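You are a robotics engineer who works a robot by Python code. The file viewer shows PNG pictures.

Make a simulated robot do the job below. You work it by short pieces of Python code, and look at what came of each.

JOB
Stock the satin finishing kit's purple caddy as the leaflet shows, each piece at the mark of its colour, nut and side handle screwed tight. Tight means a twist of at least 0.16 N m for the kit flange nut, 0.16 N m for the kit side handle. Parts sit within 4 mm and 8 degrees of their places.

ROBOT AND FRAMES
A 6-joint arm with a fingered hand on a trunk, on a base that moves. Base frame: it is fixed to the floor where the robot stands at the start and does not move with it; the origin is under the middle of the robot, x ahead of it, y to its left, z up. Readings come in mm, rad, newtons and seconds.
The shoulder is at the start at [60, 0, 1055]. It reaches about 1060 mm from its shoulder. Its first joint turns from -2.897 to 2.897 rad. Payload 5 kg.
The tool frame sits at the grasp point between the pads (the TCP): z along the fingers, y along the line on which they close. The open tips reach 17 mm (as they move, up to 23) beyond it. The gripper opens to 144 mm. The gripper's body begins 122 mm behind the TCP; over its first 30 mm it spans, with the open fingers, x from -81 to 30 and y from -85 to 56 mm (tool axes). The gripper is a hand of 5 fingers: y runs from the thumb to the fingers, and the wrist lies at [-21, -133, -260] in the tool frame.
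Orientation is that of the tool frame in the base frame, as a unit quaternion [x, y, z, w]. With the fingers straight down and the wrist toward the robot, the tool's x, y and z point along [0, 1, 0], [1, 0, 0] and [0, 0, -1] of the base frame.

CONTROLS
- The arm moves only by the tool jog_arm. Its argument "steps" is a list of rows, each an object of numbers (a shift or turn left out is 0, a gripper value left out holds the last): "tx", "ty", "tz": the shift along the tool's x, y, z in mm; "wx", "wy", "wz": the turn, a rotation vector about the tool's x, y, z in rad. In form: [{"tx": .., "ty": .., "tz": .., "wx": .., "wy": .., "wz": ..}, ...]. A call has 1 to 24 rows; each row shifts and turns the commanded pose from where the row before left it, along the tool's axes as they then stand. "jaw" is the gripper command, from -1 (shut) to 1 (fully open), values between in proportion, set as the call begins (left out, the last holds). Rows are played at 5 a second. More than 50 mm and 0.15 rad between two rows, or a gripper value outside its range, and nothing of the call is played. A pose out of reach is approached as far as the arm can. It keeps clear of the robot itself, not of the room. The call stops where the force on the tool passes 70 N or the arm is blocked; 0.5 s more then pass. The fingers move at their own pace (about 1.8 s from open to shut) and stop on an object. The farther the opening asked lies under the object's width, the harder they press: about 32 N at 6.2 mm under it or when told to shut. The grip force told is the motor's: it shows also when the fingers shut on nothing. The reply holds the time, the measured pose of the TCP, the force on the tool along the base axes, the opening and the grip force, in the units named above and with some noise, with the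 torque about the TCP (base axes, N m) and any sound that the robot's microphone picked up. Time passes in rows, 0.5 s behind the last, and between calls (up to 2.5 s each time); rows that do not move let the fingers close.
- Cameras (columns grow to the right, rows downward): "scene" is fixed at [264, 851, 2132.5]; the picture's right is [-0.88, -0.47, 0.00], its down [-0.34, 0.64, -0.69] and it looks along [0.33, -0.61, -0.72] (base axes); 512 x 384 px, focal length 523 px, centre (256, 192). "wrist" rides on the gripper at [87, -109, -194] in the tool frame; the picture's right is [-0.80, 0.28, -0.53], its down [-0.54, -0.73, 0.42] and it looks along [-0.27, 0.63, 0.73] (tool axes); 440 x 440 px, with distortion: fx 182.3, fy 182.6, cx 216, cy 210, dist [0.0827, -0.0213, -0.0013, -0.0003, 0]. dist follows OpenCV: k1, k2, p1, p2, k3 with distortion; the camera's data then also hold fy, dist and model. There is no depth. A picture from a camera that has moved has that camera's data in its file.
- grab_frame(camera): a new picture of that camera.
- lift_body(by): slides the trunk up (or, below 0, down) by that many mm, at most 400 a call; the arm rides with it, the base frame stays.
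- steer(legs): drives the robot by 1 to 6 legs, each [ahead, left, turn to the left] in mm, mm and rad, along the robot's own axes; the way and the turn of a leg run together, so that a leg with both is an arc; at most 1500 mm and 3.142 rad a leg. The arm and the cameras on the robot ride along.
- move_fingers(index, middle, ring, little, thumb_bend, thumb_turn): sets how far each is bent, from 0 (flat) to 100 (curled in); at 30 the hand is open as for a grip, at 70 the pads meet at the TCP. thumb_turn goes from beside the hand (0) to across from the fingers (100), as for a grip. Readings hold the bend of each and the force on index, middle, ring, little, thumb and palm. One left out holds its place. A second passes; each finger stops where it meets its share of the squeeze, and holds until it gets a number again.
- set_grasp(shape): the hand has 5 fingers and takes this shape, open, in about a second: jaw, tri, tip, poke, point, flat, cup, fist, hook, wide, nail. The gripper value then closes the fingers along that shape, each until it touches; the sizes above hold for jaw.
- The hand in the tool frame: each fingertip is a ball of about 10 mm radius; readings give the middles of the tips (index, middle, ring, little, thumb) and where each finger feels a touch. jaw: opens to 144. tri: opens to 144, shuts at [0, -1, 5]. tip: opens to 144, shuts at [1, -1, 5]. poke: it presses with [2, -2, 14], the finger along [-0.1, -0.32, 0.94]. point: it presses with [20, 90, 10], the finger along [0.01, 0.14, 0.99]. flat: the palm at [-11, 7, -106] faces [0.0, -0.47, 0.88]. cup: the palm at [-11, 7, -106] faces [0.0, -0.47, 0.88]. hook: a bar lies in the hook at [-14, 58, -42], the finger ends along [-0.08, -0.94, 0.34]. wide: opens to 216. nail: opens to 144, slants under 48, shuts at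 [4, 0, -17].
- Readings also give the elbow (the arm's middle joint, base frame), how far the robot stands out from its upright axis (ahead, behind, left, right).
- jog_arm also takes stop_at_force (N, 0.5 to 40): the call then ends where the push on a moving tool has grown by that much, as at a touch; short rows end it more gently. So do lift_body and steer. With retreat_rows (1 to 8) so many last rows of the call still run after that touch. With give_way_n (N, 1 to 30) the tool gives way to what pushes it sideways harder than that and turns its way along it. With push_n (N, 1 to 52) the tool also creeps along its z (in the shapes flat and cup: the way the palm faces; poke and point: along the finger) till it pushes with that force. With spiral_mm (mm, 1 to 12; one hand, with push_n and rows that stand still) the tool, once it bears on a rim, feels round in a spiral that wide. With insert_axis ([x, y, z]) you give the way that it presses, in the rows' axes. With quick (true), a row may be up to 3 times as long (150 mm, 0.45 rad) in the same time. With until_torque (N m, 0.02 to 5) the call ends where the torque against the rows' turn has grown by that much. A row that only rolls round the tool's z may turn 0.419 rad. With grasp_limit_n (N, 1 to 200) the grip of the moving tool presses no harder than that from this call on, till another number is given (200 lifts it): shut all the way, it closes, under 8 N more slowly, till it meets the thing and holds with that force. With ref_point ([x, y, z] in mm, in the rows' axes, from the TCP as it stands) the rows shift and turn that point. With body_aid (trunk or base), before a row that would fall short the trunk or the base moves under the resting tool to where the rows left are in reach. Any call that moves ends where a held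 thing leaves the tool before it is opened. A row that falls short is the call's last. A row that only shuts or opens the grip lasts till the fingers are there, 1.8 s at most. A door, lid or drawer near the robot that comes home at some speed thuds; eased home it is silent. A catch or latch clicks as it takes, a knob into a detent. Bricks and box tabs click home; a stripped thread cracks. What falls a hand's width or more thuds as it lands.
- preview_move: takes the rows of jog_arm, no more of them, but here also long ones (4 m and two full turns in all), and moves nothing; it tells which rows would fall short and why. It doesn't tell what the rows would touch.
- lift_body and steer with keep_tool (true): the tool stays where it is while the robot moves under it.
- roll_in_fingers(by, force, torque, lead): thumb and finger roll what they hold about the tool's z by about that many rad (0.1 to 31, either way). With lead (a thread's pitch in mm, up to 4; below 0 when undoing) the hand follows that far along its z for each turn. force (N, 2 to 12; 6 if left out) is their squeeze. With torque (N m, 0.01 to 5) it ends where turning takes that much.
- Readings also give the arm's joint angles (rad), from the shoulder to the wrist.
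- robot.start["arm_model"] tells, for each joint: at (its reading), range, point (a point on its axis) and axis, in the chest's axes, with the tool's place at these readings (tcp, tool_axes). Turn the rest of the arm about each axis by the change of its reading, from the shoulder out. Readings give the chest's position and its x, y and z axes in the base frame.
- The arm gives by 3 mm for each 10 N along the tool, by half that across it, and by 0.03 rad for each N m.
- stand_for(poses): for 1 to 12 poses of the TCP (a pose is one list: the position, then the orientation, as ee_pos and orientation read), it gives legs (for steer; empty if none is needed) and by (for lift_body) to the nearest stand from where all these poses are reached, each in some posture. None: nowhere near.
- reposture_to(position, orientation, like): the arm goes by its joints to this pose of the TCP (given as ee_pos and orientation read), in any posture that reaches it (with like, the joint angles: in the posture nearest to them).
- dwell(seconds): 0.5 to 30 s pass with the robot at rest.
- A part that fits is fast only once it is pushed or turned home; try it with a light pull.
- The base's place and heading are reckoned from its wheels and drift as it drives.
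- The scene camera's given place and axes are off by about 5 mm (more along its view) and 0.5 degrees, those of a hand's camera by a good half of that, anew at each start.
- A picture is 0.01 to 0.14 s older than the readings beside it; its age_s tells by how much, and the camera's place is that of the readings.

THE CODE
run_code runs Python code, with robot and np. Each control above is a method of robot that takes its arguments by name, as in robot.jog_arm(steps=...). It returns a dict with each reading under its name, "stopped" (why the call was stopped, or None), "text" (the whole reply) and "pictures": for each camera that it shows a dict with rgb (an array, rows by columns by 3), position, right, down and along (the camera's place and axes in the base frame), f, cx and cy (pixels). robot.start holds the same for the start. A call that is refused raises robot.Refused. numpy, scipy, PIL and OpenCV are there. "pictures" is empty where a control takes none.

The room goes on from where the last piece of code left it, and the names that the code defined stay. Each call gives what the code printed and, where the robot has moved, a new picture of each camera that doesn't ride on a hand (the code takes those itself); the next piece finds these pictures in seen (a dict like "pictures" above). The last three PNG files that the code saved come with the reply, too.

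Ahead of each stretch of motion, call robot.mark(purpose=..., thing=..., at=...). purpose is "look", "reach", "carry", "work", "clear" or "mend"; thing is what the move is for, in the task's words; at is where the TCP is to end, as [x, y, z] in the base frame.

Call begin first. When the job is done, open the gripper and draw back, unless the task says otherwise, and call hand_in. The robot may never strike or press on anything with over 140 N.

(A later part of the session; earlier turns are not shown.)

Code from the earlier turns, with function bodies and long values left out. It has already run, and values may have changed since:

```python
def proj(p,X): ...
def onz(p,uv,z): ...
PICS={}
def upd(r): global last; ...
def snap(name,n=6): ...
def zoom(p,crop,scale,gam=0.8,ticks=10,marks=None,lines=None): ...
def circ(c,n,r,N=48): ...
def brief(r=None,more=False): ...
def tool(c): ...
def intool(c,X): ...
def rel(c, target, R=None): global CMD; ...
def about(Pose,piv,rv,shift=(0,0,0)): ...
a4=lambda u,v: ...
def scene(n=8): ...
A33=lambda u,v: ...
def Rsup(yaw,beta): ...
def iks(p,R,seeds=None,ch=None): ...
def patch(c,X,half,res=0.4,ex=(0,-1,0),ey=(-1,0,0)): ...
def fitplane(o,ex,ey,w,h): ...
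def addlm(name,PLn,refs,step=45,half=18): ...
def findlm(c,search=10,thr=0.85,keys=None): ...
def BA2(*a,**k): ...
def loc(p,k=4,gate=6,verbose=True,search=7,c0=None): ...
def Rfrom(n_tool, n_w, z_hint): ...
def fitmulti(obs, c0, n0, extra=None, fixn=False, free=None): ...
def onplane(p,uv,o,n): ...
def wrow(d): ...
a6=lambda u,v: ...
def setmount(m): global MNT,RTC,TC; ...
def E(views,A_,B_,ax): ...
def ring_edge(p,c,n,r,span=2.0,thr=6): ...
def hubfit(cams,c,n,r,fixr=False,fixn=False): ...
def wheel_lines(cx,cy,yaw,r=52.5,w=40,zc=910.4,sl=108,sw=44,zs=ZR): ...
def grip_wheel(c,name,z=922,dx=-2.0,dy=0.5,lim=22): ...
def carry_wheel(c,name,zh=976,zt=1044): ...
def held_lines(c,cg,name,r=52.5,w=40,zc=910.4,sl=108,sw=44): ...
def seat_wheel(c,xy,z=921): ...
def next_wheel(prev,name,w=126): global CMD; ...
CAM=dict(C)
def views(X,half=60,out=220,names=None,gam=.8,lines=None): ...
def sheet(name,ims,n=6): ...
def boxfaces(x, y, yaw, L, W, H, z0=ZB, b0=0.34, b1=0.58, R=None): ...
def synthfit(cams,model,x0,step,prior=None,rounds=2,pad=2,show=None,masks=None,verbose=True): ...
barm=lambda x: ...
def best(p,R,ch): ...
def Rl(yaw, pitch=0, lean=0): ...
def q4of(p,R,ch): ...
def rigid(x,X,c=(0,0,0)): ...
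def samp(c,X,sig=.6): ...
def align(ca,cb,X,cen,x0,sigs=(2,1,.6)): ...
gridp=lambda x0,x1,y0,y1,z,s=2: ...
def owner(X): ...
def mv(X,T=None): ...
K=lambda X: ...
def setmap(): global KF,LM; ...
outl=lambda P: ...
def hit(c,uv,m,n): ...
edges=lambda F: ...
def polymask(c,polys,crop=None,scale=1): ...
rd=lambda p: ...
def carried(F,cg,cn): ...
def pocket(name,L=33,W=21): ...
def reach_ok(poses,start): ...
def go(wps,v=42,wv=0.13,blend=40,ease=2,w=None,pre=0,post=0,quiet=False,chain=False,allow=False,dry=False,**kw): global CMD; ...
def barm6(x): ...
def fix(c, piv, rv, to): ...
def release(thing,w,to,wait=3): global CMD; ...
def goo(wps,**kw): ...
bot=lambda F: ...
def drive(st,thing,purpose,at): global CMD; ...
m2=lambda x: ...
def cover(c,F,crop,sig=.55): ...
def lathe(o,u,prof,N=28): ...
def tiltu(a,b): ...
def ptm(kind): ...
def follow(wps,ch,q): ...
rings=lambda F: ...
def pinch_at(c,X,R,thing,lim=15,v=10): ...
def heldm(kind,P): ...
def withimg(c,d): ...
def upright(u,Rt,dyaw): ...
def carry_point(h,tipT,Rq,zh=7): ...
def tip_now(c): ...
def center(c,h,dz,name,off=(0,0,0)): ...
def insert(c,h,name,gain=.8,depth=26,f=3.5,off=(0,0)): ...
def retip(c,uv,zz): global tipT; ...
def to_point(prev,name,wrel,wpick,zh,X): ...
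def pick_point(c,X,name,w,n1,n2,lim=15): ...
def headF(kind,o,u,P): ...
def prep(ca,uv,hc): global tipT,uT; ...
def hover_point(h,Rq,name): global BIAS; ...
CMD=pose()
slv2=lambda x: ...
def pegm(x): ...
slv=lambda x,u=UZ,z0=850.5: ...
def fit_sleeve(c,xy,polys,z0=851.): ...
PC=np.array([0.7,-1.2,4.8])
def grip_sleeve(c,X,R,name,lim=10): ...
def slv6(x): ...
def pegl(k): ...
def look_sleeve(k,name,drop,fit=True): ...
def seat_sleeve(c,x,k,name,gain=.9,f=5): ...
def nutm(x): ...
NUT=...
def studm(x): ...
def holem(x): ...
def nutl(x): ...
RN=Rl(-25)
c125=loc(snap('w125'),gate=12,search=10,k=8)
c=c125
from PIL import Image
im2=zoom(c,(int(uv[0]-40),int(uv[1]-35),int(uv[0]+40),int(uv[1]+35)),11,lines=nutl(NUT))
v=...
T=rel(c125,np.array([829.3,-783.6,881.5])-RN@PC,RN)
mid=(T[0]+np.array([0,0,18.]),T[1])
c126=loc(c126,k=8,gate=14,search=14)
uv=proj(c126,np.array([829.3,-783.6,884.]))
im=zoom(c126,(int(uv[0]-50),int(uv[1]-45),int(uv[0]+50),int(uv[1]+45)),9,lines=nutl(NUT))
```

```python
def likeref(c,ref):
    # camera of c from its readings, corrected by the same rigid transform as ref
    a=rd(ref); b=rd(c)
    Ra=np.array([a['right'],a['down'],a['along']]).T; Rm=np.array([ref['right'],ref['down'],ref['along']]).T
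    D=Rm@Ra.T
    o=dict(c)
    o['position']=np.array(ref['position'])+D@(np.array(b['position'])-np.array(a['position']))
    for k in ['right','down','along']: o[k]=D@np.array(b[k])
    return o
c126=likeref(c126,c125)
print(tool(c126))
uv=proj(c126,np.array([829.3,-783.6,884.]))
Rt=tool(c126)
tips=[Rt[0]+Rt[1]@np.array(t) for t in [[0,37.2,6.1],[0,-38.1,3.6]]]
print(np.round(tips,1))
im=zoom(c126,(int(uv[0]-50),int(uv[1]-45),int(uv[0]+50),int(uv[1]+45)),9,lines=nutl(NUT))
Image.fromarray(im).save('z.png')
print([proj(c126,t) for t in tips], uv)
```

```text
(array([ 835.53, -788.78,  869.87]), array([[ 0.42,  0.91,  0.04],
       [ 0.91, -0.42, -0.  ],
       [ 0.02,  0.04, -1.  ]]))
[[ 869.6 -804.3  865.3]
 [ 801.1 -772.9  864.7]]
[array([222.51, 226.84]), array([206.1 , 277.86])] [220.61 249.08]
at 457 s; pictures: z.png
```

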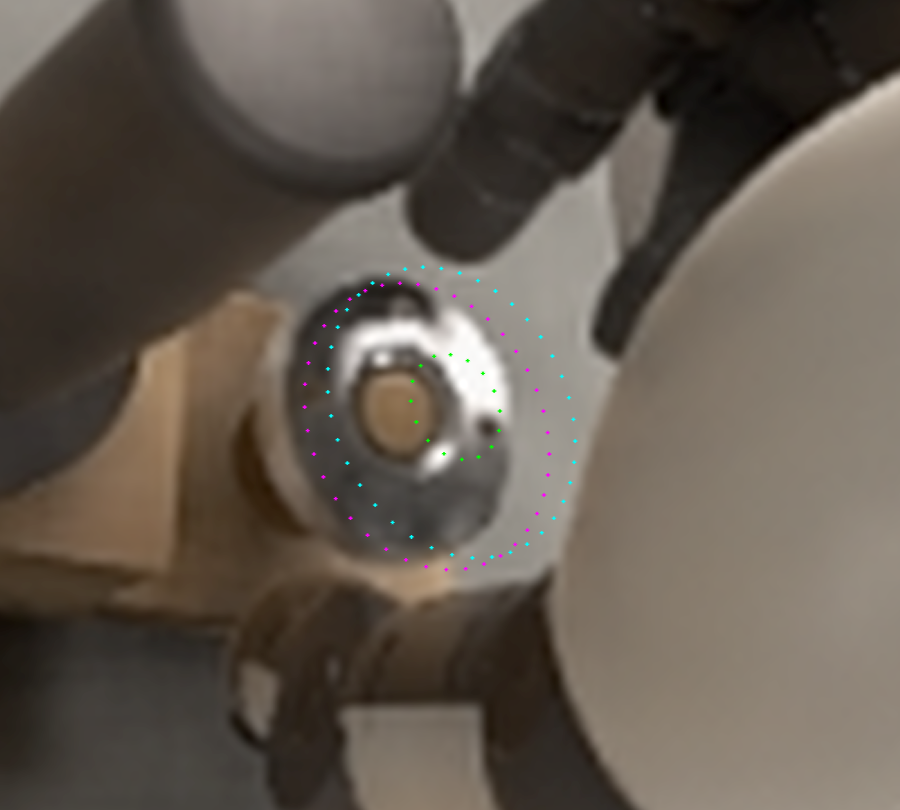

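```python
print(c126['ee'], c126['read'])
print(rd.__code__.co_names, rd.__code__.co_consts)
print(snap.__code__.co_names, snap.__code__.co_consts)
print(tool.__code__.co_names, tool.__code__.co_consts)
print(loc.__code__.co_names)
print(c125['read'], c125['position'])
```

```text
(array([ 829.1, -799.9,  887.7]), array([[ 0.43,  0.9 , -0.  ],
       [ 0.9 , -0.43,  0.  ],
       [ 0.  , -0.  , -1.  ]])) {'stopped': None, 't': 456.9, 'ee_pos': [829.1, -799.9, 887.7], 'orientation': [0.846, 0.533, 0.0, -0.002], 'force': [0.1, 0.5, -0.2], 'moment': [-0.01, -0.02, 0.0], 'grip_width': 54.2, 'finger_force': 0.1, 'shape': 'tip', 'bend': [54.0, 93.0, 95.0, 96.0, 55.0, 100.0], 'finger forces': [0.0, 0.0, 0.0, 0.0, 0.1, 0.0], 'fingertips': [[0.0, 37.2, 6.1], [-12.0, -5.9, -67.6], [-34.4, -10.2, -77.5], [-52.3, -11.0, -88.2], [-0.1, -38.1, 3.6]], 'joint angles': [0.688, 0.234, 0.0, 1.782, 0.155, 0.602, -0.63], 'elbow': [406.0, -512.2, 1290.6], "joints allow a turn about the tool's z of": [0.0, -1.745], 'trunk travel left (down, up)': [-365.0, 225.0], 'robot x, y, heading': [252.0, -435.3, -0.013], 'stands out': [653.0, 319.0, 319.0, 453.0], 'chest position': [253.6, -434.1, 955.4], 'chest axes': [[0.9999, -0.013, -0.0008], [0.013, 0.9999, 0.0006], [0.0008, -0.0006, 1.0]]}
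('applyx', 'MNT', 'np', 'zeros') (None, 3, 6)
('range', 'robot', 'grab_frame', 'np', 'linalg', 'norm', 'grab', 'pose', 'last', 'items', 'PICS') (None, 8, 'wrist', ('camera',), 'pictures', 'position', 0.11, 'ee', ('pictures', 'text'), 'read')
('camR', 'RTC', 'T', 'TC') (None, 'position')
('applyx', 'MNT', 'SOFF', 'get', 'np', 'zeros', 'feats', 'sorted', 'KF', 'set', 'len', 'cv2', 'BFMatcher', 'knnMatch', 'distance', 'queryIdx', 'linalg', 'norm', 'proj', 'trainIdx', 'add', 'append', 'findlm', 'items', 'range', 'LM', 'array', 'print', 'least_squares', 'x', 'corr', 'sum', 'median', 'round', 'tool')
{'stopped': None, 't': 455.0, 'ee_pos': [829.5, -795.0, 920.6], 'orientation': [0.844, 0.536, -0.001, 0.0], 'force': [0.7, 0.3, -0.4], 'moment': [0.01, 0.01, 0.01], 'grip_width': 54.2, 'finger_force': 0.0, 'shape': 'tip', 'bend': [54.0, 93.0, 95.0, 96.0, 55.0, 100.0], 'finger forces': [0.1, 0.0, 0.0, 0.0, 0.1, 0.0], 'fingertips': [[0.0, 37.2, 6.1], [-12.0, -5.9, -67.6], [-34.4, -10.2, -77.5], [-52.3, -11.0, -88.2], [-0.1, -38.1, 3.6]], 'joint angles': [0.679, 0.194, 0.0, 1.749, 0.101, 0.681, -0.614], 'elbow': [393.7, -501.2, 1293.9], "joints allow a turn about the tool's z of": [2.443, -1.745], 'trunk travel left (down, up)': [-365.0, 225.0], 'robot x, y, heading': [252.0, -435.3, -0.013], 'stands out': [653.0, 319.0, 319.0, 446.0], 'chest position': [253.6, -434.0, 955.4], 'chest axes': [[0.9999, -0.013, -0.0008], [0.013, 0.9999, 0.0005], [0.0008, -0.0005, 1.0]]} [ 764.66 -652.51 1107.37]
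at 457 s; pictures: none, as the robot has not moved
```

```python
def likeref(name,ref,refname):
    a=rd(PICS[refname]); b=rd(PICS[name])
    Ra=np.array([a['right'],a['down'],a['along']]).T; Rm=np.array([ref['right'],ref['down'],ref['along']]).T
    D=Rm@Ra.T
    o=dict(b)
    o['position']=np.array(ref['position'])+D@(np.array(b['position'])-np.array(a['position']))
    for k in ['right','down','along']: o[k]=D@np.array(b[k])
    return o
c126=likeref('w126',c125,'w125')
print(tool(c126), tool(rd(PICS['w125'])))
uv=proj(c126,np.array([829.3,-783.6,884.]))
Rt=tool(c126)
tips=[Rt[0]+Rt[1]@np.array(t) for t in [[0,37.2,6.1],[0,-38.1,3.6]]]
print(np.round(tips,1))
im=zoom(c126,(int(uv[0]-50),int(uv[1]-45),int(uv[0]+50),int(uv[1]+45)),9,lines=nutl(NUT))
Image.fromarray(im).save('z.png')
print([proj(c126,t) for t in tips], uv)
```

```text
(array([ 828.57, -783.96,  887.07]), array([[ 0.42,  0.91,  0.  ],
       [ 0.91, -0.42,  0.  ],
       [ 0.  ,  0.  , -1.  ]])) (array([ 829.67, -793.44,  921.11]), array([[ 0.42,  0.91, -0.  ],
       [ 0.91, -0.42, -0.  ],
       [-0.  , -0.  , -1.  ]]))
[[ 862.3 -799.7  881. ]
 [ 794.1 -767.8  883.4]]
[array([222.51, 226.84]), array([206.1 , 277.86])] [215.78 248.22]
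at 457 s; pictures: z.png
```

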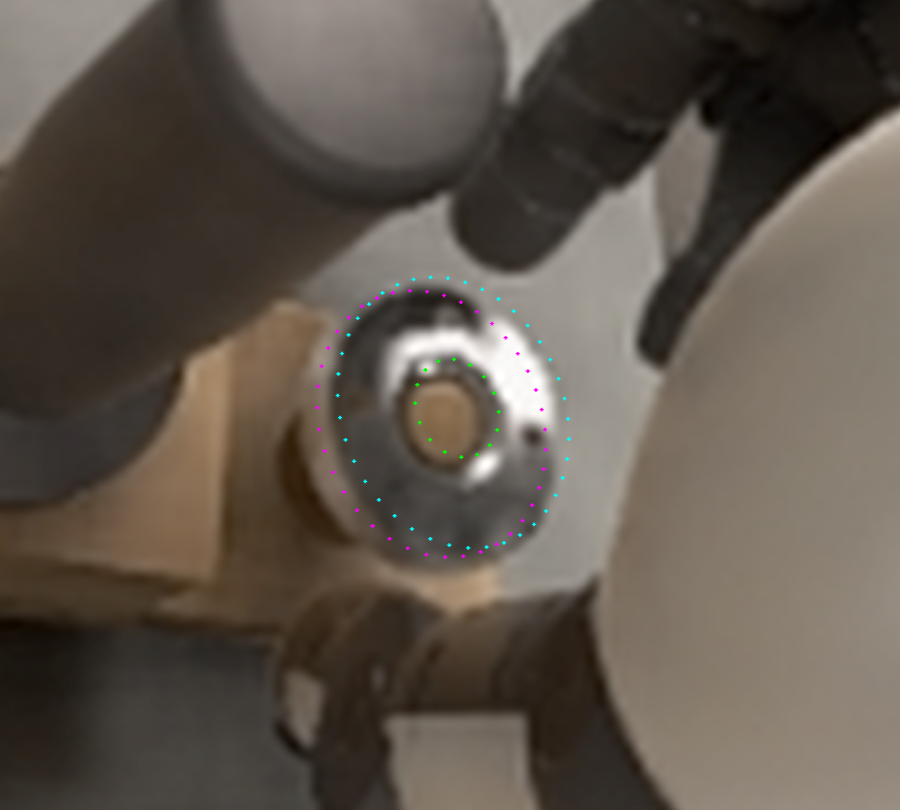

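```python
u0=uv+np.array([-1.1,1.1])
X=onz(c126,u0,884); print(X, intool(c126,X))
r=robot.jog_arm(steps=[{}]*3,jaw=-1,grasp_limit_n=12); upd(r); brief(more=True)
c127=snap('w127'); c127=likeref('w127',c125,'w125')
im=zoom(c127,(int(uv[0]-50),int(uv[1]-45),int(uv[0]+50),int(uv[1]+45)),9,lines=nutl(NUT))
Image.fromarray(im).save('z.png')
```

```text
[ 827.74 -781.81  884.  ] [ 1.58 -1.67  3.07]
t 459.1 p [ 829.2 -799.8  887.7] yaw -25.6 z [-0.1  0.2] F [0.6, 0.1, -0.5] M [0.0, 0.02, 0.0] w 34.1 gf 11.6 ff [11.1, 0.0, 0.0, 0.1, 11.3, 0.1] STOP: 
    {'mean force': [-0.14, -0.05, 0.01], 'touch': [[0.0, 18.3, 5.6], None, None, None, [1.0, -20.6, 4.1]]}
   tips [[-0.3, 25.4, 5.7], [-12.0, -5.0, -80.8], [-35.6, -8.6, -91.4], [-51.0, -10.2, -98.8], [0.6, -29.5, 3.7]] bend [61.0, 100.0, 100.0, 100.0, 60.0, 100.0] q [0.688, 0.234, 0.0, 1.782, 0.155, 0.602, -0.63] base [252.0, -435.3, -0.013] chest [253.6, -434.1, 955.4]
at 459 s; pictures: scene, z.png
```

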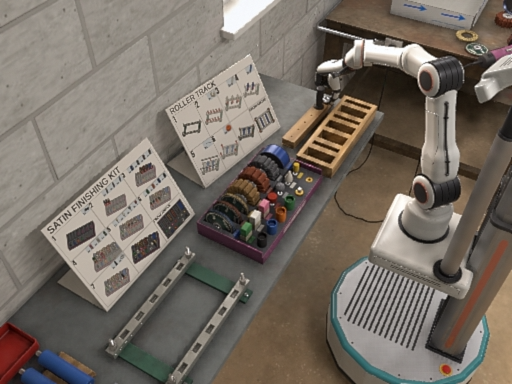

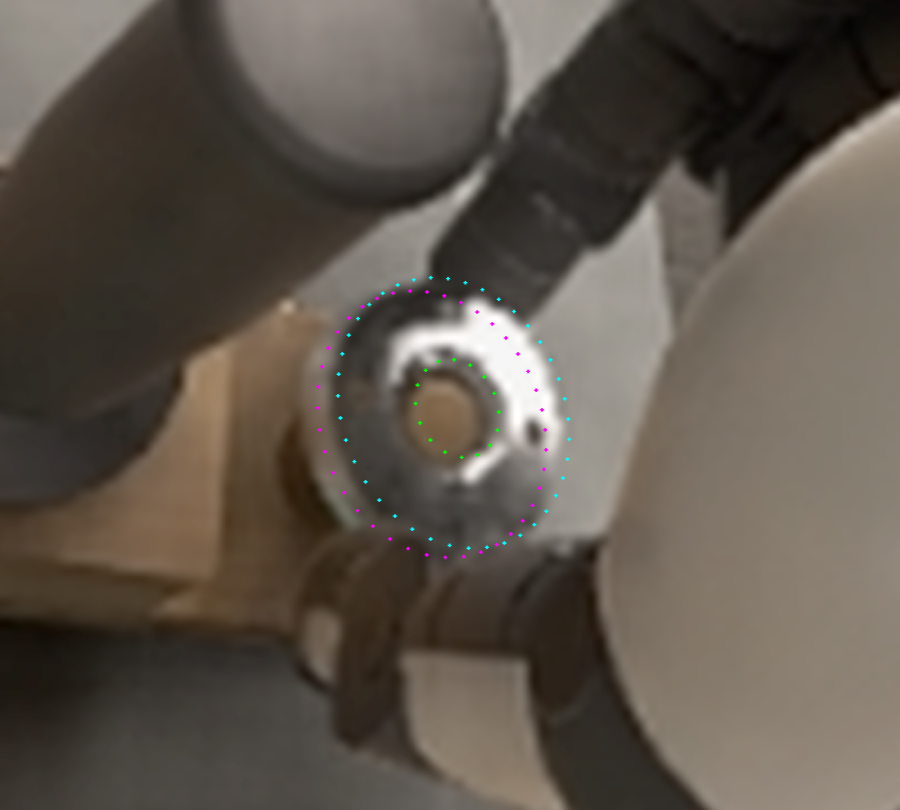

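```python
print(CMD)
P0=CMD
robot.mark(purpose="carry",thing="kit flange nut",at=[705,-277,935])
r=go([(P0[0]+np.array([0,0,14.]),P0[1]),(P0[0]+np.array([0,0,45.]),P0[1])],v=12,chain=True,blend=5)
brief(more=True)
c128=snap('w128'); c128=likeref('w128',c125,'w125')
uv=proj(c128,np.array([829.3,-783.6,900.]))
im=zoom(c128,(int(uv[0]-50),int(uv[1]-45),int(uv[0]+50),int(uv[1]+45)),9,lines=nutl(NUT))
Image.fromarray(im).save('z.png')
```

```text
(array([ 829.52, -799.74,  887.51]), array([[ 0.43,  0.9 , -0.  ],
       [ 0.9 , -0.43,  0.  ],
       [ 0.  , -0.  , -1.  ]]))
t 460.6 p [ 829.5 -799.3  933.6] yaw -25.6 z [-0.1  0.2] F [0.3, 0.1, -0.6] M [0.02, 0.01, 0.0] w 34.1 gf 12.1 ff [11.1, 0.0, 0.0, 0.0, 11.3, 0.0] STOP: 
    {'touch': [[0.0, 18.4, 6.5], None, None, None, [1.2, -20.4, 4.1]]}
t 460.6 p [ 829.5 -799.3  933.6] yaw -25.6 z [-0.1  0.2] F [0.3, 0.1, -0.6] M [0.02, 0.01, 0.0] w 34.1 gf 12.1 ff [11.1, 0.0, 0.0, 0.0, 11.3, 0.0] STOP: 
    {'touch': [[0.0, 18.4, 6.5], None, None, None, [1.2, -20.4, 4.1]]}
   tips [[-0.3, 25.4, 5.7], [-11.9, -2.8, -83.3], [-36.2, -6.8, -93.1], [-51.8, -7.4, -100.2], [0.6, -29.5, 3.7]] bend [61.0, 100.0, 100.0, 100.0, 60.0, 100.0] q [0.688, 0.195, 0.0, 1.719, 0.079, 0.716, -0.607] base [252.0, -435.3, -0.013] chest [253.6, -434.1, 955.4]
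at 461 s; pictures: scene, z.png
```

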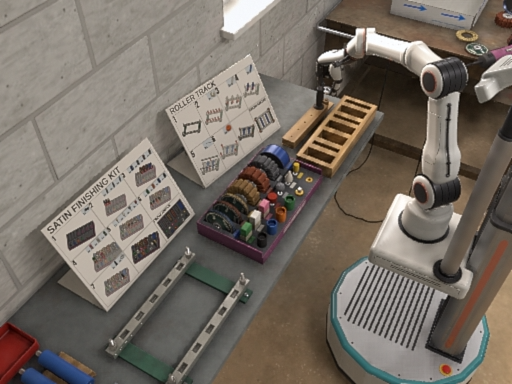

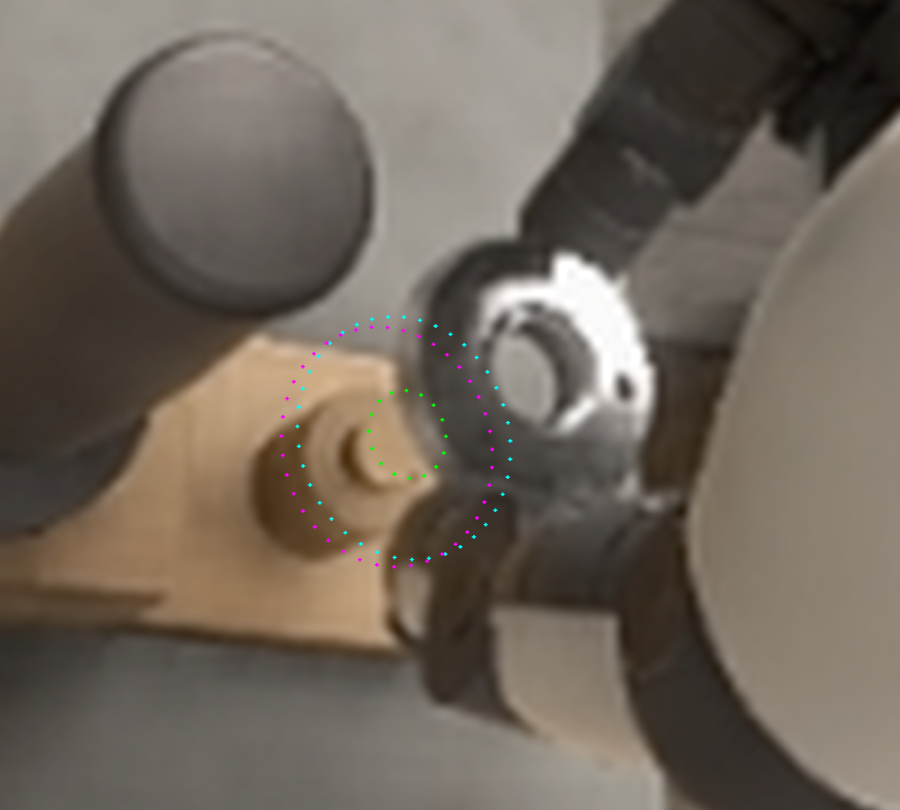

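```python
RS=Rl(-62)
NC=np.array([0.8,-1.1,5.0])   # nut centre in tool
off=np.array([0.,-14.,1.])
H=np.array([705.7,-262.8,922.])+off-RS@NC
wps=[(np.array([795.,-795.,985.]),Rl(-30)),(np.array([715.,-560.,990.]),Rl(-50)),(np.array([H[0],-330.,975.]),RS),(H+np.array([0,0,25.]),RS),(H,RS)]
go(wps,v=42,chain=True,dry=True)
robot.mark(purpose="carry",thing="kit flange nut",at=H.round(1).tolist())
r=go(wps,v=42,chain=True,blend=35,ease=3)
brief(more=True)
BIAS=np.array([-0.5,-14.,1.])
c129=snap('w129')
c129=loc(c129,k=8,gate=14,search=12)
uv=proj(c129,np.array([705.7,-262.8,905.]))
im=zoom(c129,(int(uv[0]-60),int(uv[1]-55),int(uv[0]+60),int(uv[1]+55)),8,lines=[circ(np.array([705.7,-262.8,890.4]),np.array([0,0,1.]),13),circ(np.array([705.7,-262.8,905.3]),np.array([0,0,1.]),6.7)])
Image.fromarray(im).save('z.png')
Image.fromarray(c129['rgb']).resize((880,880),Image.LANCZOS).save('full.png')
```

```text
17 rows every row is in reach
fingertips at the last pose, as now bent (base frame): [[718.0, -300.0, 921.0], [695.0, -281.0, 1010.0], [672.0, -289.0, 1019.0], [657.0, -296.0, 1027.0], [693.0, -252.0, 922.0]]
t 465.4 p [ 705.7 -280.3  927. ] yaw -62.1 z [-0.1 -0.2] F [0.0, -0.3, -1.3] M [-0.01, -0.03, -0.03] w 34.1 gf 11.5 ff [11.1, 0.0, 0.0, 0.1, 11.1, 0.1] STOP: 
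    {'touch': [[0.3, 18.3, 6.6], None, None, None, [0.8, -21.3, 3.7]]}
t 465.4 p [ 705.7 -280.3  927. ] yaw -62.1 z [-0.1 -0.2] F [0.0, -0.3, -1.3] M [-0.01, -0.03, -0.03] w 34.1 gf 11.5 ff [11.1, 0.0, 0.0, 0.1, 11.1, 0.1] STOP: 
    {'touch': [[0.3, 18.3, 6.6], None, None, None, [0.8, -21.3, 3.7]]}
   tips [[0.0, 24.7, 5.1], [-11.9, -2.8, -83.3], [-36.2, -6.8, -93.1], [-51.8, -7.4, -100.2], [0.6, -29.5, 3.7]] bend [61.0, 100.0, 100.0, 100.0, 60.0, 100.0] q [-0.717, -0.066, 0.0, 2.04, -1.14, 1.648, 1.489] base [252.0, -435.3, -0.013] chest [253.5, -432.7, 954.1]
loc sift 47 lm 7 caddy 0 med 0.29 shift [-3.93 14.42 -0.24] rot [ 2.72 -0.32 -7.16] TOOL [ 701.45 -263.06  926.42]
at 465 s; pictures: scene, z.png, full.png
```

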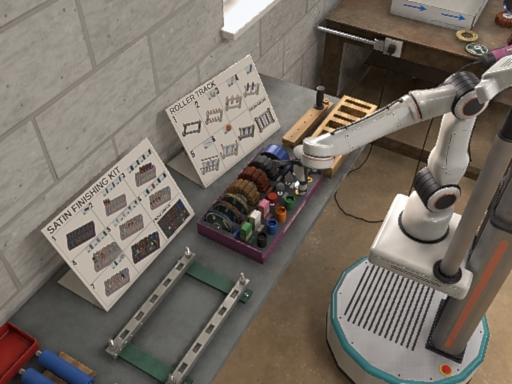

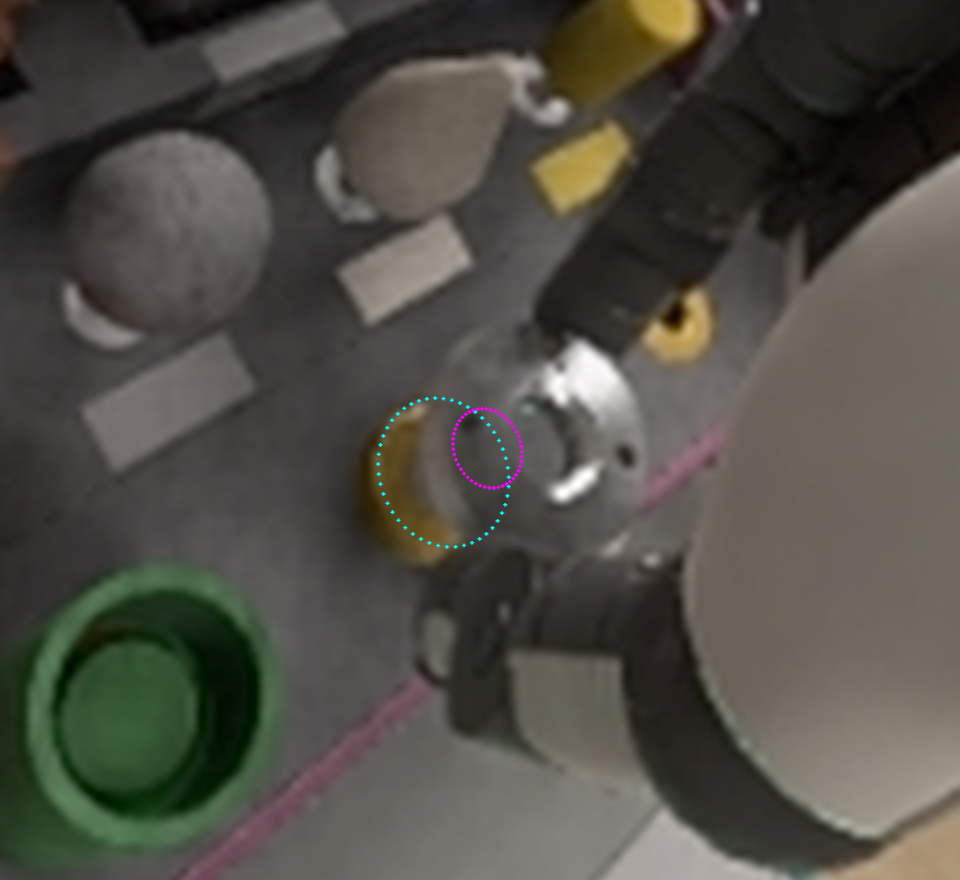

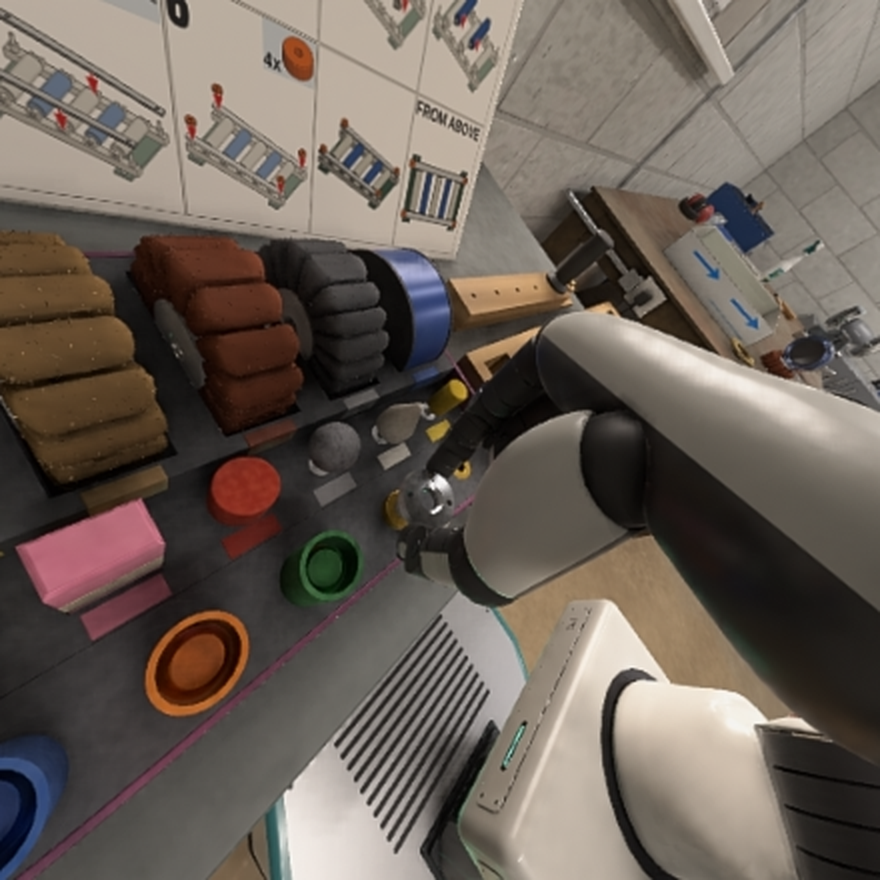

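```python
ez=np.array([0,0,1.])
def nutlines(c,ctr,u=None,R=19.6,h=6,rb=7.):
    p,Rt=tool(c)
    X=p+Rt@np.array(ctr); u=-Rt[:,2] if u is None else u
    return [circ(X+u*h/2,u,R),circ(X-u*h/2,u,R),circ(X+u*h/2,u,rb,24),circ(X-u*h/2,u,rb,24)]
outs=[]
for cc in [c127,c128,c129]:
    p,Rt=tool(cc); uv=proj(cc,p+Rt@NC)
    crop=(int(uv[0]-26),int(uv[1]-24),int(uv[0]+26),int(uv[1]+24))
    outs.append(np.vstack([zoom(cc,crop,11,gam=0.7),zoom(cc,crop,11,gam=0.7,lines=nutlines(cc,[1.2,-1.4,5.5]))]))
Image.fromarray(np.hstack(outs)).save('z.png')
uv=proj(c129,np.array([705.7,-290,885.]))
L=[circ(np.array([705.7,-262.8,890.4]),ez,13),circ(np.array([705.7,-262.8,882]),ez,13),circ(np.array([702.8,-337.3,882.3]),ez,11),circ(np.array([702.8,-337.3,882.3]),ez,4.7,20)]
im=zoom(c129,(int(uv[0]-40),int(uv[1]-30),int(uv[0]+40),int(uv[1]+35)),12,lines=L,gam=0.7)
Image.fromarray(im).save('z2.png')
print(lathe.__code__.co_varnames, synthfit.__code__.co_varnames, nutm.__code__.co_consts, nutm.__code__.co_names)
```

```text
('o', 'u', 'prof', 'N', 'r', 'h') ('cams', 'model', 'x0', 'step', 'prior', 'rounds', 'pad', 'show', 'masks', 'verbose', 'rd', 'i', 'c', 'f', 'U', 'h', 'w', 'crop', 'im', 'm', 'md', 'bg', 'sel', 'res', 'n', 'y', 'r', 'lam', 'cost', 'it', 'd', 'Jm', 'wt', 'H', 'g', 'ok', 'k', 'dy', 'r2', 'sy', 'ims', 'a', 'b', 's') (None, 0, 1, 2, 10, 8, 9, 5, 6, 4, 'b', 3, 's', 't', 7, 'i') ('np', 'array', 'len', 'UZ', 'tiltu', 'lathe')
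at 465 s; pictures: z.png, z2.png
```

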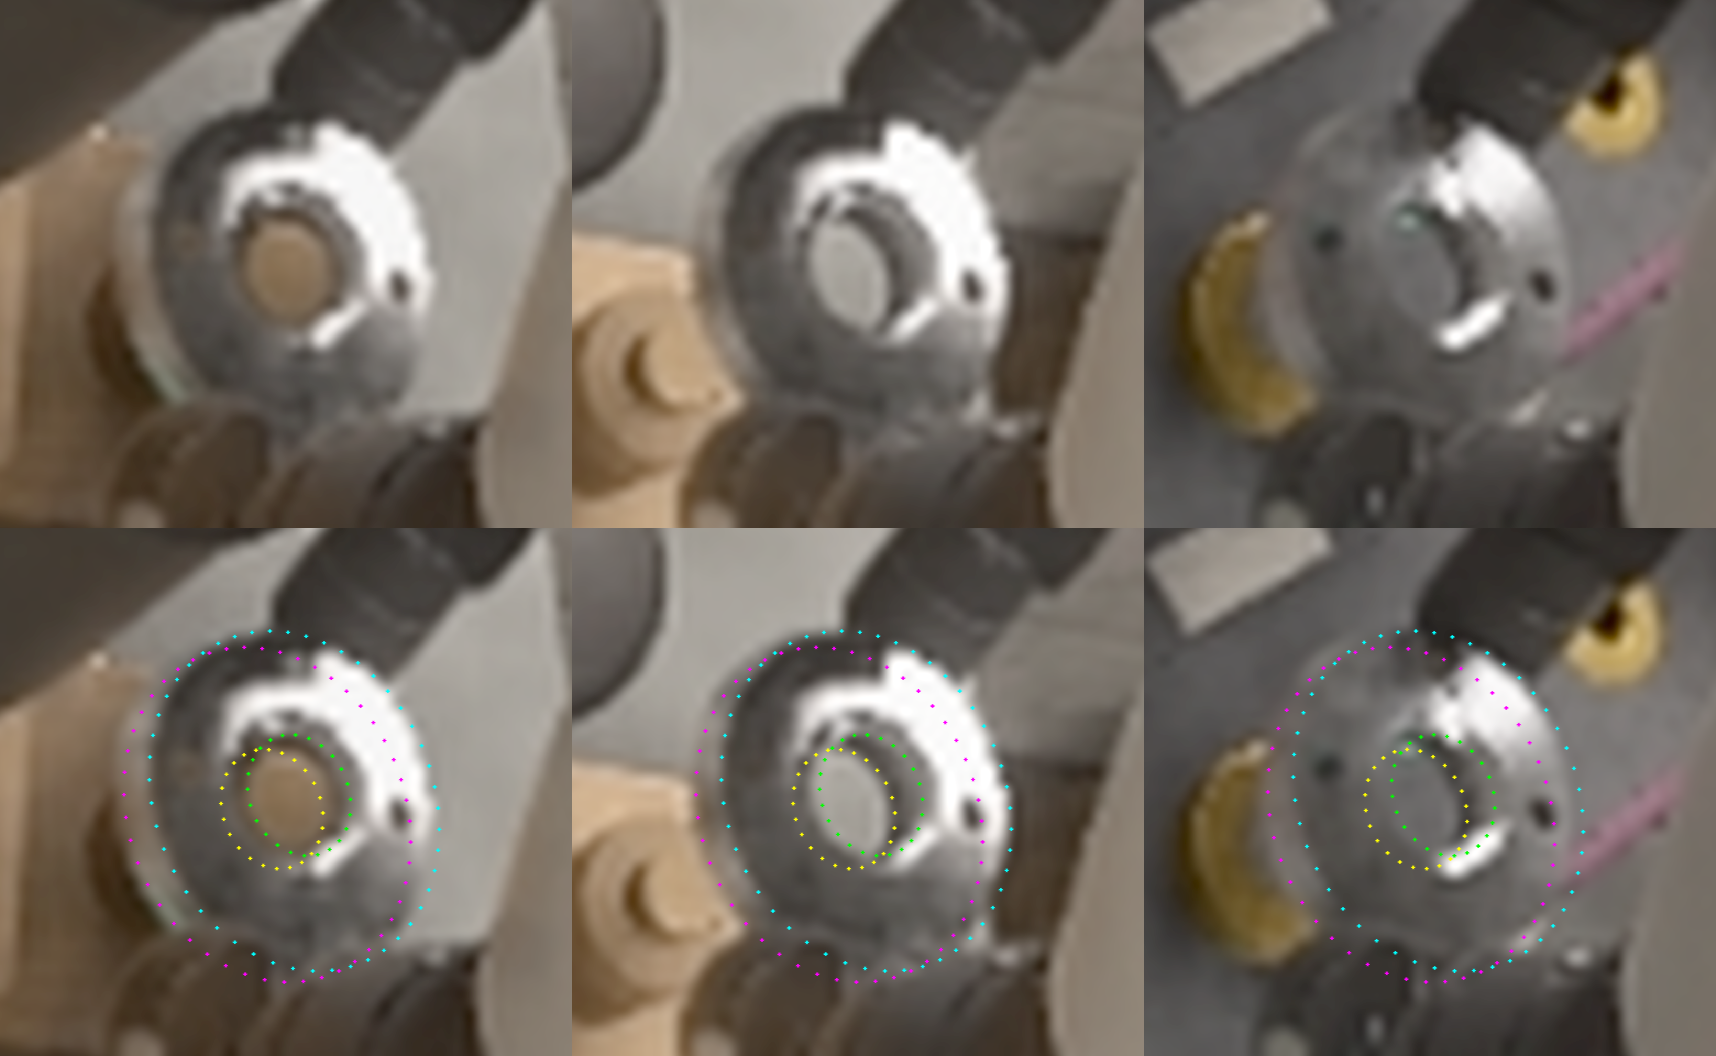

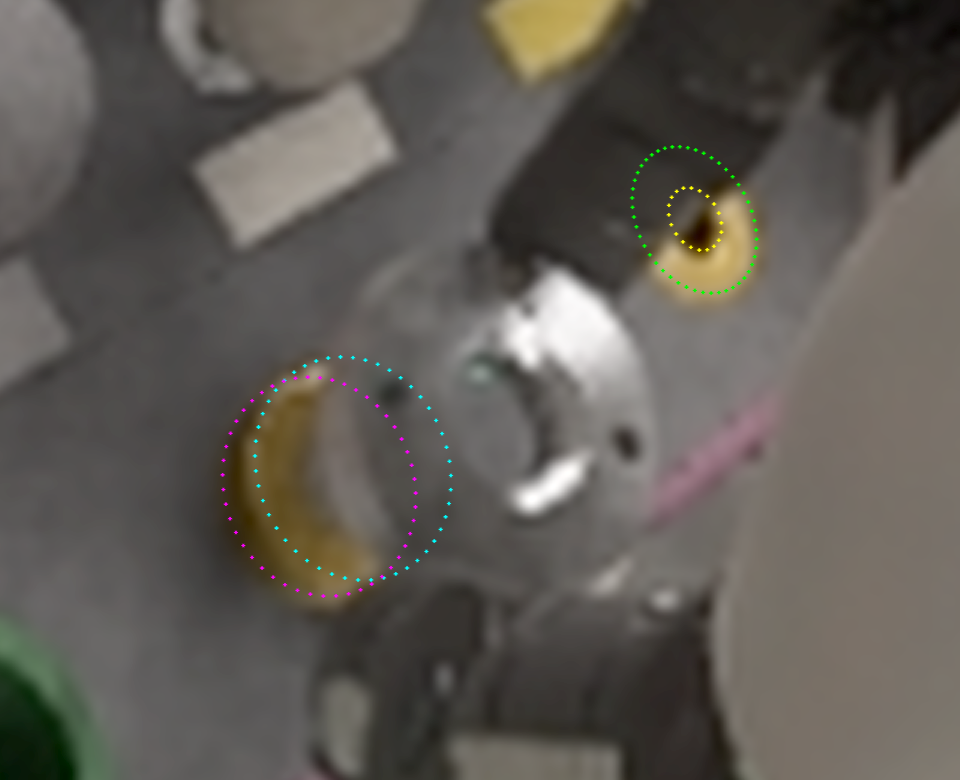

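```python
from scipy.ndimage import map_coordinates
from scipy.optimize import least_squares
def brassness(c):
    a=c['rgb'].astype(float); return (a[...,0]-a[...,2])/(a.sum(2)+30)*3
def radial_edges(c,img,uv0,angs,r0,r1):
    pts=[]
    for a in angs:
        d=np.array([np.cos(a),np.sin(a)]); rr=np.arange(r0,r1,0.1)
        P=uv0+rr[:,None]*d
        v=map_coordinates(img,[P[:,1],P[:,0]],order=3)
        hi=v[:10].mean(); lo=v[-10:].mean(); th=(hi+lo)/2
        idx=np.where((v[:-1]>=th)&(v[1:]<th))[0]
        if len(idx) and abs(hi-lo)>0.15: pts.append(P[idx[-1]])
    return np.array(pts)
B=brassness(c129)
uv0=proj(c129,np.array([705.7,-262.8,884.]))
E=radial_edges(c129,B,uv0,np.radians(np.arange(70,250,8)),5.5,13)
import cv2
def sil_res(c,E,xy,r,z0,z1):
    P=np.array([proj(c,X) for X in np.vstack([circ(np.array([xy[0],xy[1],z0]),ez,r,90),circ(np.array([xy[0],xy[1],z1]),ez,r,90)])],np.float32)
    hull=cv2.convexHull(P)
    return np.array([cv2.pointPolygonTest(hull,(float(e[0]),float(e[1])),True) for e in E])
for free in [False,True]:
    f=lambda x: sil_res(c129,E,x[:2],x[2] if free else 13,882,890.4)
    s=least_squares(f,[705.7,-262.8,13],diff_step=None,x_scale=1,method='trf',jac=lambda x: np.array([(f(x+d*0.1)-f(x-d*0.1))/0.2 for d in np.eye(3)]).T)
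    print(s.x.round(2),np.round(s.fun,2))
uv1=proj(c129,np.array([702.8,-337.3,882.3]))
E2=radial_edges(c129,B,uv1+np.array([0.2,0.7]),np.radians(np.arange(-20,130,10)),3.2,9)
for free in [False,True]:
    f=lambda x: sil_res(c129,E2,x[:2],x[2] if free else 11,882,882.4)
    s=least_squares(f,[702.8,-337.3,11],method='trf',jac=lambda x: np.array([(f(x+d*0.1)-f(x-d*0.1))/0.2 for d in np.eye(3)]).T)
    print(s.x.round(2),np.round(s.fun,2))
print(tool(c129))
```

```text
[ 705.12 -262.1    13.  ] [-0.31 -0.43  0.4   0.45  0.4   0.38  0.03 -0.15 -0.13 -0.3  -0.24 -0.17 -0.06 -0.12 -0.06  0.01  0.1   0.18  0.16  0.1   0.01  0.04  0.12]
[ 705.15 -261.94   12.87] [-0.41 -0.52  0.34  0.4   0.37  0.37  0.04 -0.13 -0.11 -0.27 -0.22 -0.14 -0.04 -0.11 -0.05  0.02  0.09  0.16  0.12  0.05 -0.05 -0.04  0.05]
[ 701.06 -337.     11.  ] [-0.69 -0.55 -0.44 -0.17 -0.03  0.04  0.2   0.18  0.28  0.31  0.08 -0.16 -0.23 -0.56 -0.85]
[ 704.4  -336.99   13.79] [ 0.01 -0.   -0.05  0.07  0.05 -0.03 -0.01 -0.13 -0.03  0.08  0.02 -0.01  0.13 -0.01 -0.11]
(array([ 701.45, -263.06,  926.42]), array([[ 0.88,  0.47, -0.  ],
       [ 0.47, -0.88, -0.01],
       [-0.01,  0.  , -1.  ]]))
at 465 s; pictures: none, as the robot has not moved
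```

```python
NC=np.array([1.2,-1.4,5.5])
S=np.array([705.1,-262.1,905.3])
T=rel(c129,S+np.array([0,0,3+3.])-RS@NC,RS)
print(T[0],CMD[0])
robot.mark(purpose="carry",thing="kit flange nut",at=T[0].round(1).tolist())
r=go([(T[0]+np.array([0,0,4.]),T[1]),T],v=6,chain=True,blend=3,stop_at_force=2.5)
c130=snap('w130')
c130=loc(c130,k=8,gate=14,search=12)
p,Rt=tool(c130); print('nut',p+Rt@NC, Rt[:,2])
uv=proj(c130,np.array([705.7,-280,890.]))
L=[circ(np.array([705.1,-262.1,890.4]),ez,13),circ(np.array([705.1,-262.1,882]),ez,13)]+nutlines(c130,NC)
crop=(int(uv[0]-35),int(uv[1]-25),int(uv[0]+35),int(uv[1]+35))
Image.fromarray(np.hstack([zoom(c130,crop,12,gam=0.7),zoom(c130,crop,12,lines=L,gam=0.7)])).save('z.png')
def fitcollar(c,xy=(705.1,-262.1),a0=70,a1=250):
    B=brassness(c); uv0=proj(c,np.array([xy[0],xy[1],884.]))
    E=radial_edges(c,B,uv0,np.radians(np.arange(a0,a1,8)),6.5,13)
    f=lambda x: sil_res(c,E,x[:2],13,882,890.4)
    s=least_squares(f,list(xy),method='trf',loss='soft_l1',f_scale=0.3,jac=lambda x: np.array([(f(x+d*0.1)-f(x-d*0.1))/0.2 for d in np.eye(2)]).T)
    print(len(E),s.x.round(2),np.round(s.fun,2)); return s.x
fitcollar(c130,a0=95,a1=215)
```

```text
[ 708.76 -278.99  918.38] [ 705.51 -278.15  928.  ]
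t 466.6 p [ 709.9 -280.   917. ] yaw -62.6 z [0.2 0.3] F [1.0, -0.4, -0.2] M [-0.02, -0.04, 0.04] w 34.1 gf 11.7 ff [11.0, 0.0, 0.1, 0.0, 11.1, 0.0] STOP: 
    {'touch': [[0.2, 18.0, 6.1], None, None, None, [1.8, -21.0, 4.2]]}
loc sift 48 lm 0 caddy 0 med 0.78 shift [-4.14 14.45  0.86] rot [ 2.88 -2.42 -6.3 ] TOOL [ 704.64 -263.85  917.8 ]
nut [ 705.05 -262.03  912.3 ] [ 0.  0. -1.]
15 [ 705.07 -262.65] [ 1.23  1.02  0.47 -0.29 -0.46 -0.4  -0.22 -0.21 -0.05 -0.07  0.16  0.13  0.12  0.14  0.17]
at 467 s; pictures: scene, z.png
```

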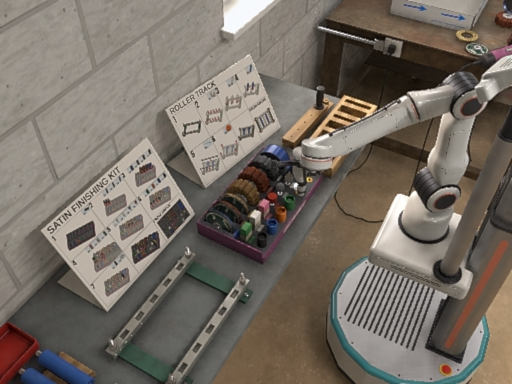

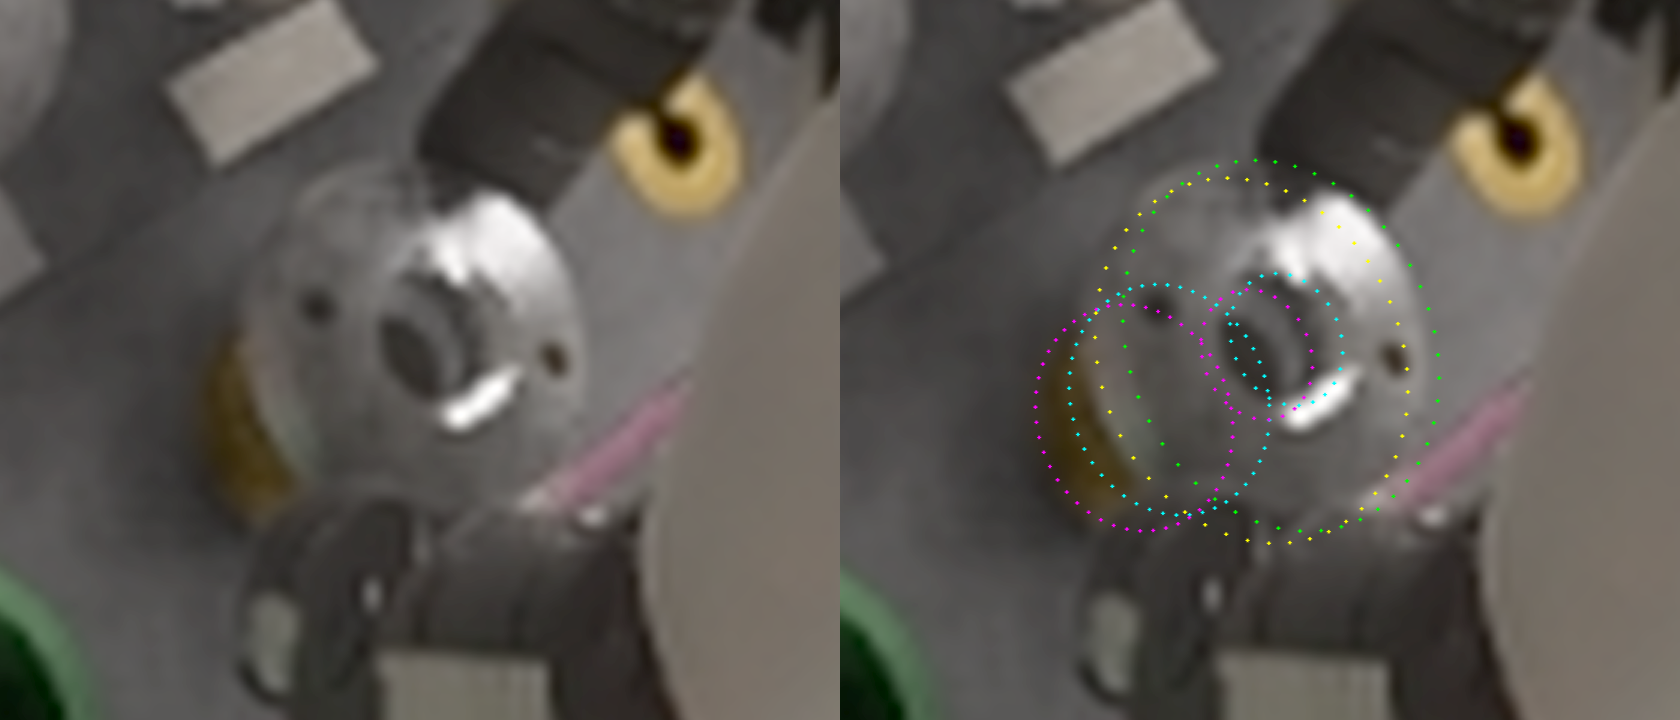

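```python
def darkspot(c,uv,r=2.5):
    g=c['rgb'].astype(float).mean(2)
    uv=np.array(uv,float)
    for _ in range(4):
        ys,xs=np.mgrid[int(uv[1])-4:int(uv[1])+5,int(uv[0])-4:int(uv[0])+5]
        d=np.hypot(xs-uv[0],ys-uv[1]); ring=(d>r)&(d<r+1.2)
        A=np.c_[np.ones(ring.sum()),xs[ring]-uv[0],ys[ring]-uv[1]]
        k=np.linalg.lstsq(A,g[ys,xs][ring],rcond=None)[0]
        bg=k[0]+k[1]*(xs-uv[0])+k[2]*(ys-uv[1])
        w=np.clip(1-g[ys,xs]/bg-0.05,0,None)*(d<=r)
        uv=np.array([(w*xs).sum(),(w*ys).sum()])/w.sum()
    return uv
p,Rt=tool(c130)
h1=darkspot(c130,(crop[0]+317/12-0.5,crop[1]+308/12-0.5)); h2=darkspot(c130,(crop[0]+553/12-0.5,crop[1]+358/12-0.5))
for zt in [1.5,2.5,3.5]:
    a=onz(c130,h1,p[2]-zt); b=onz(c130,h2,p[2]-zt)
    print(zt,intool(c130,a).round(1),intool(c130,b).round(1),intool(c130,(a+b)/2).round(2),np.linalg.norm(a-b).round(1),((a+b)/2).round(2))
NC2=np.array([2.0,-1.4,5.5])
L=[circ(np.array([705.1,-262.3,905.3]),ez,6.7,30)]+nutlines(c130,NC2)
crop=(int(uv[0]-22),int(uv[1]-16),int(uv[0]+20),int(uv[1]+26))
Image.fromarray(np.hstack([zoom(c130,crop,20,gam=0.6),zoom(c130,crop,20,lines=L,gam=0.6)])).save('z.png')
```

```text
1.5 [16.3 -6.7  1.6] [-10.9   2.7   1.5] [ 2.69 -2.03  1.51] 28.8 [ 706.08 -260.79  916.3 ]
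2.5 [15.9 -6.2  2.6] [-11.4   3.3   2.5] [ 2.25 -1.46  2.51] 29.0 [ 705.95 -261.5   915.3 ]
3.5 [15.6 -5.6  3.6] [-12.    3.9   3.5] [ 1.8  -0.89  3.51] 29.1 [ 705.82 -262.21  914.3 ]
at 467 s; pictures: z.png
```

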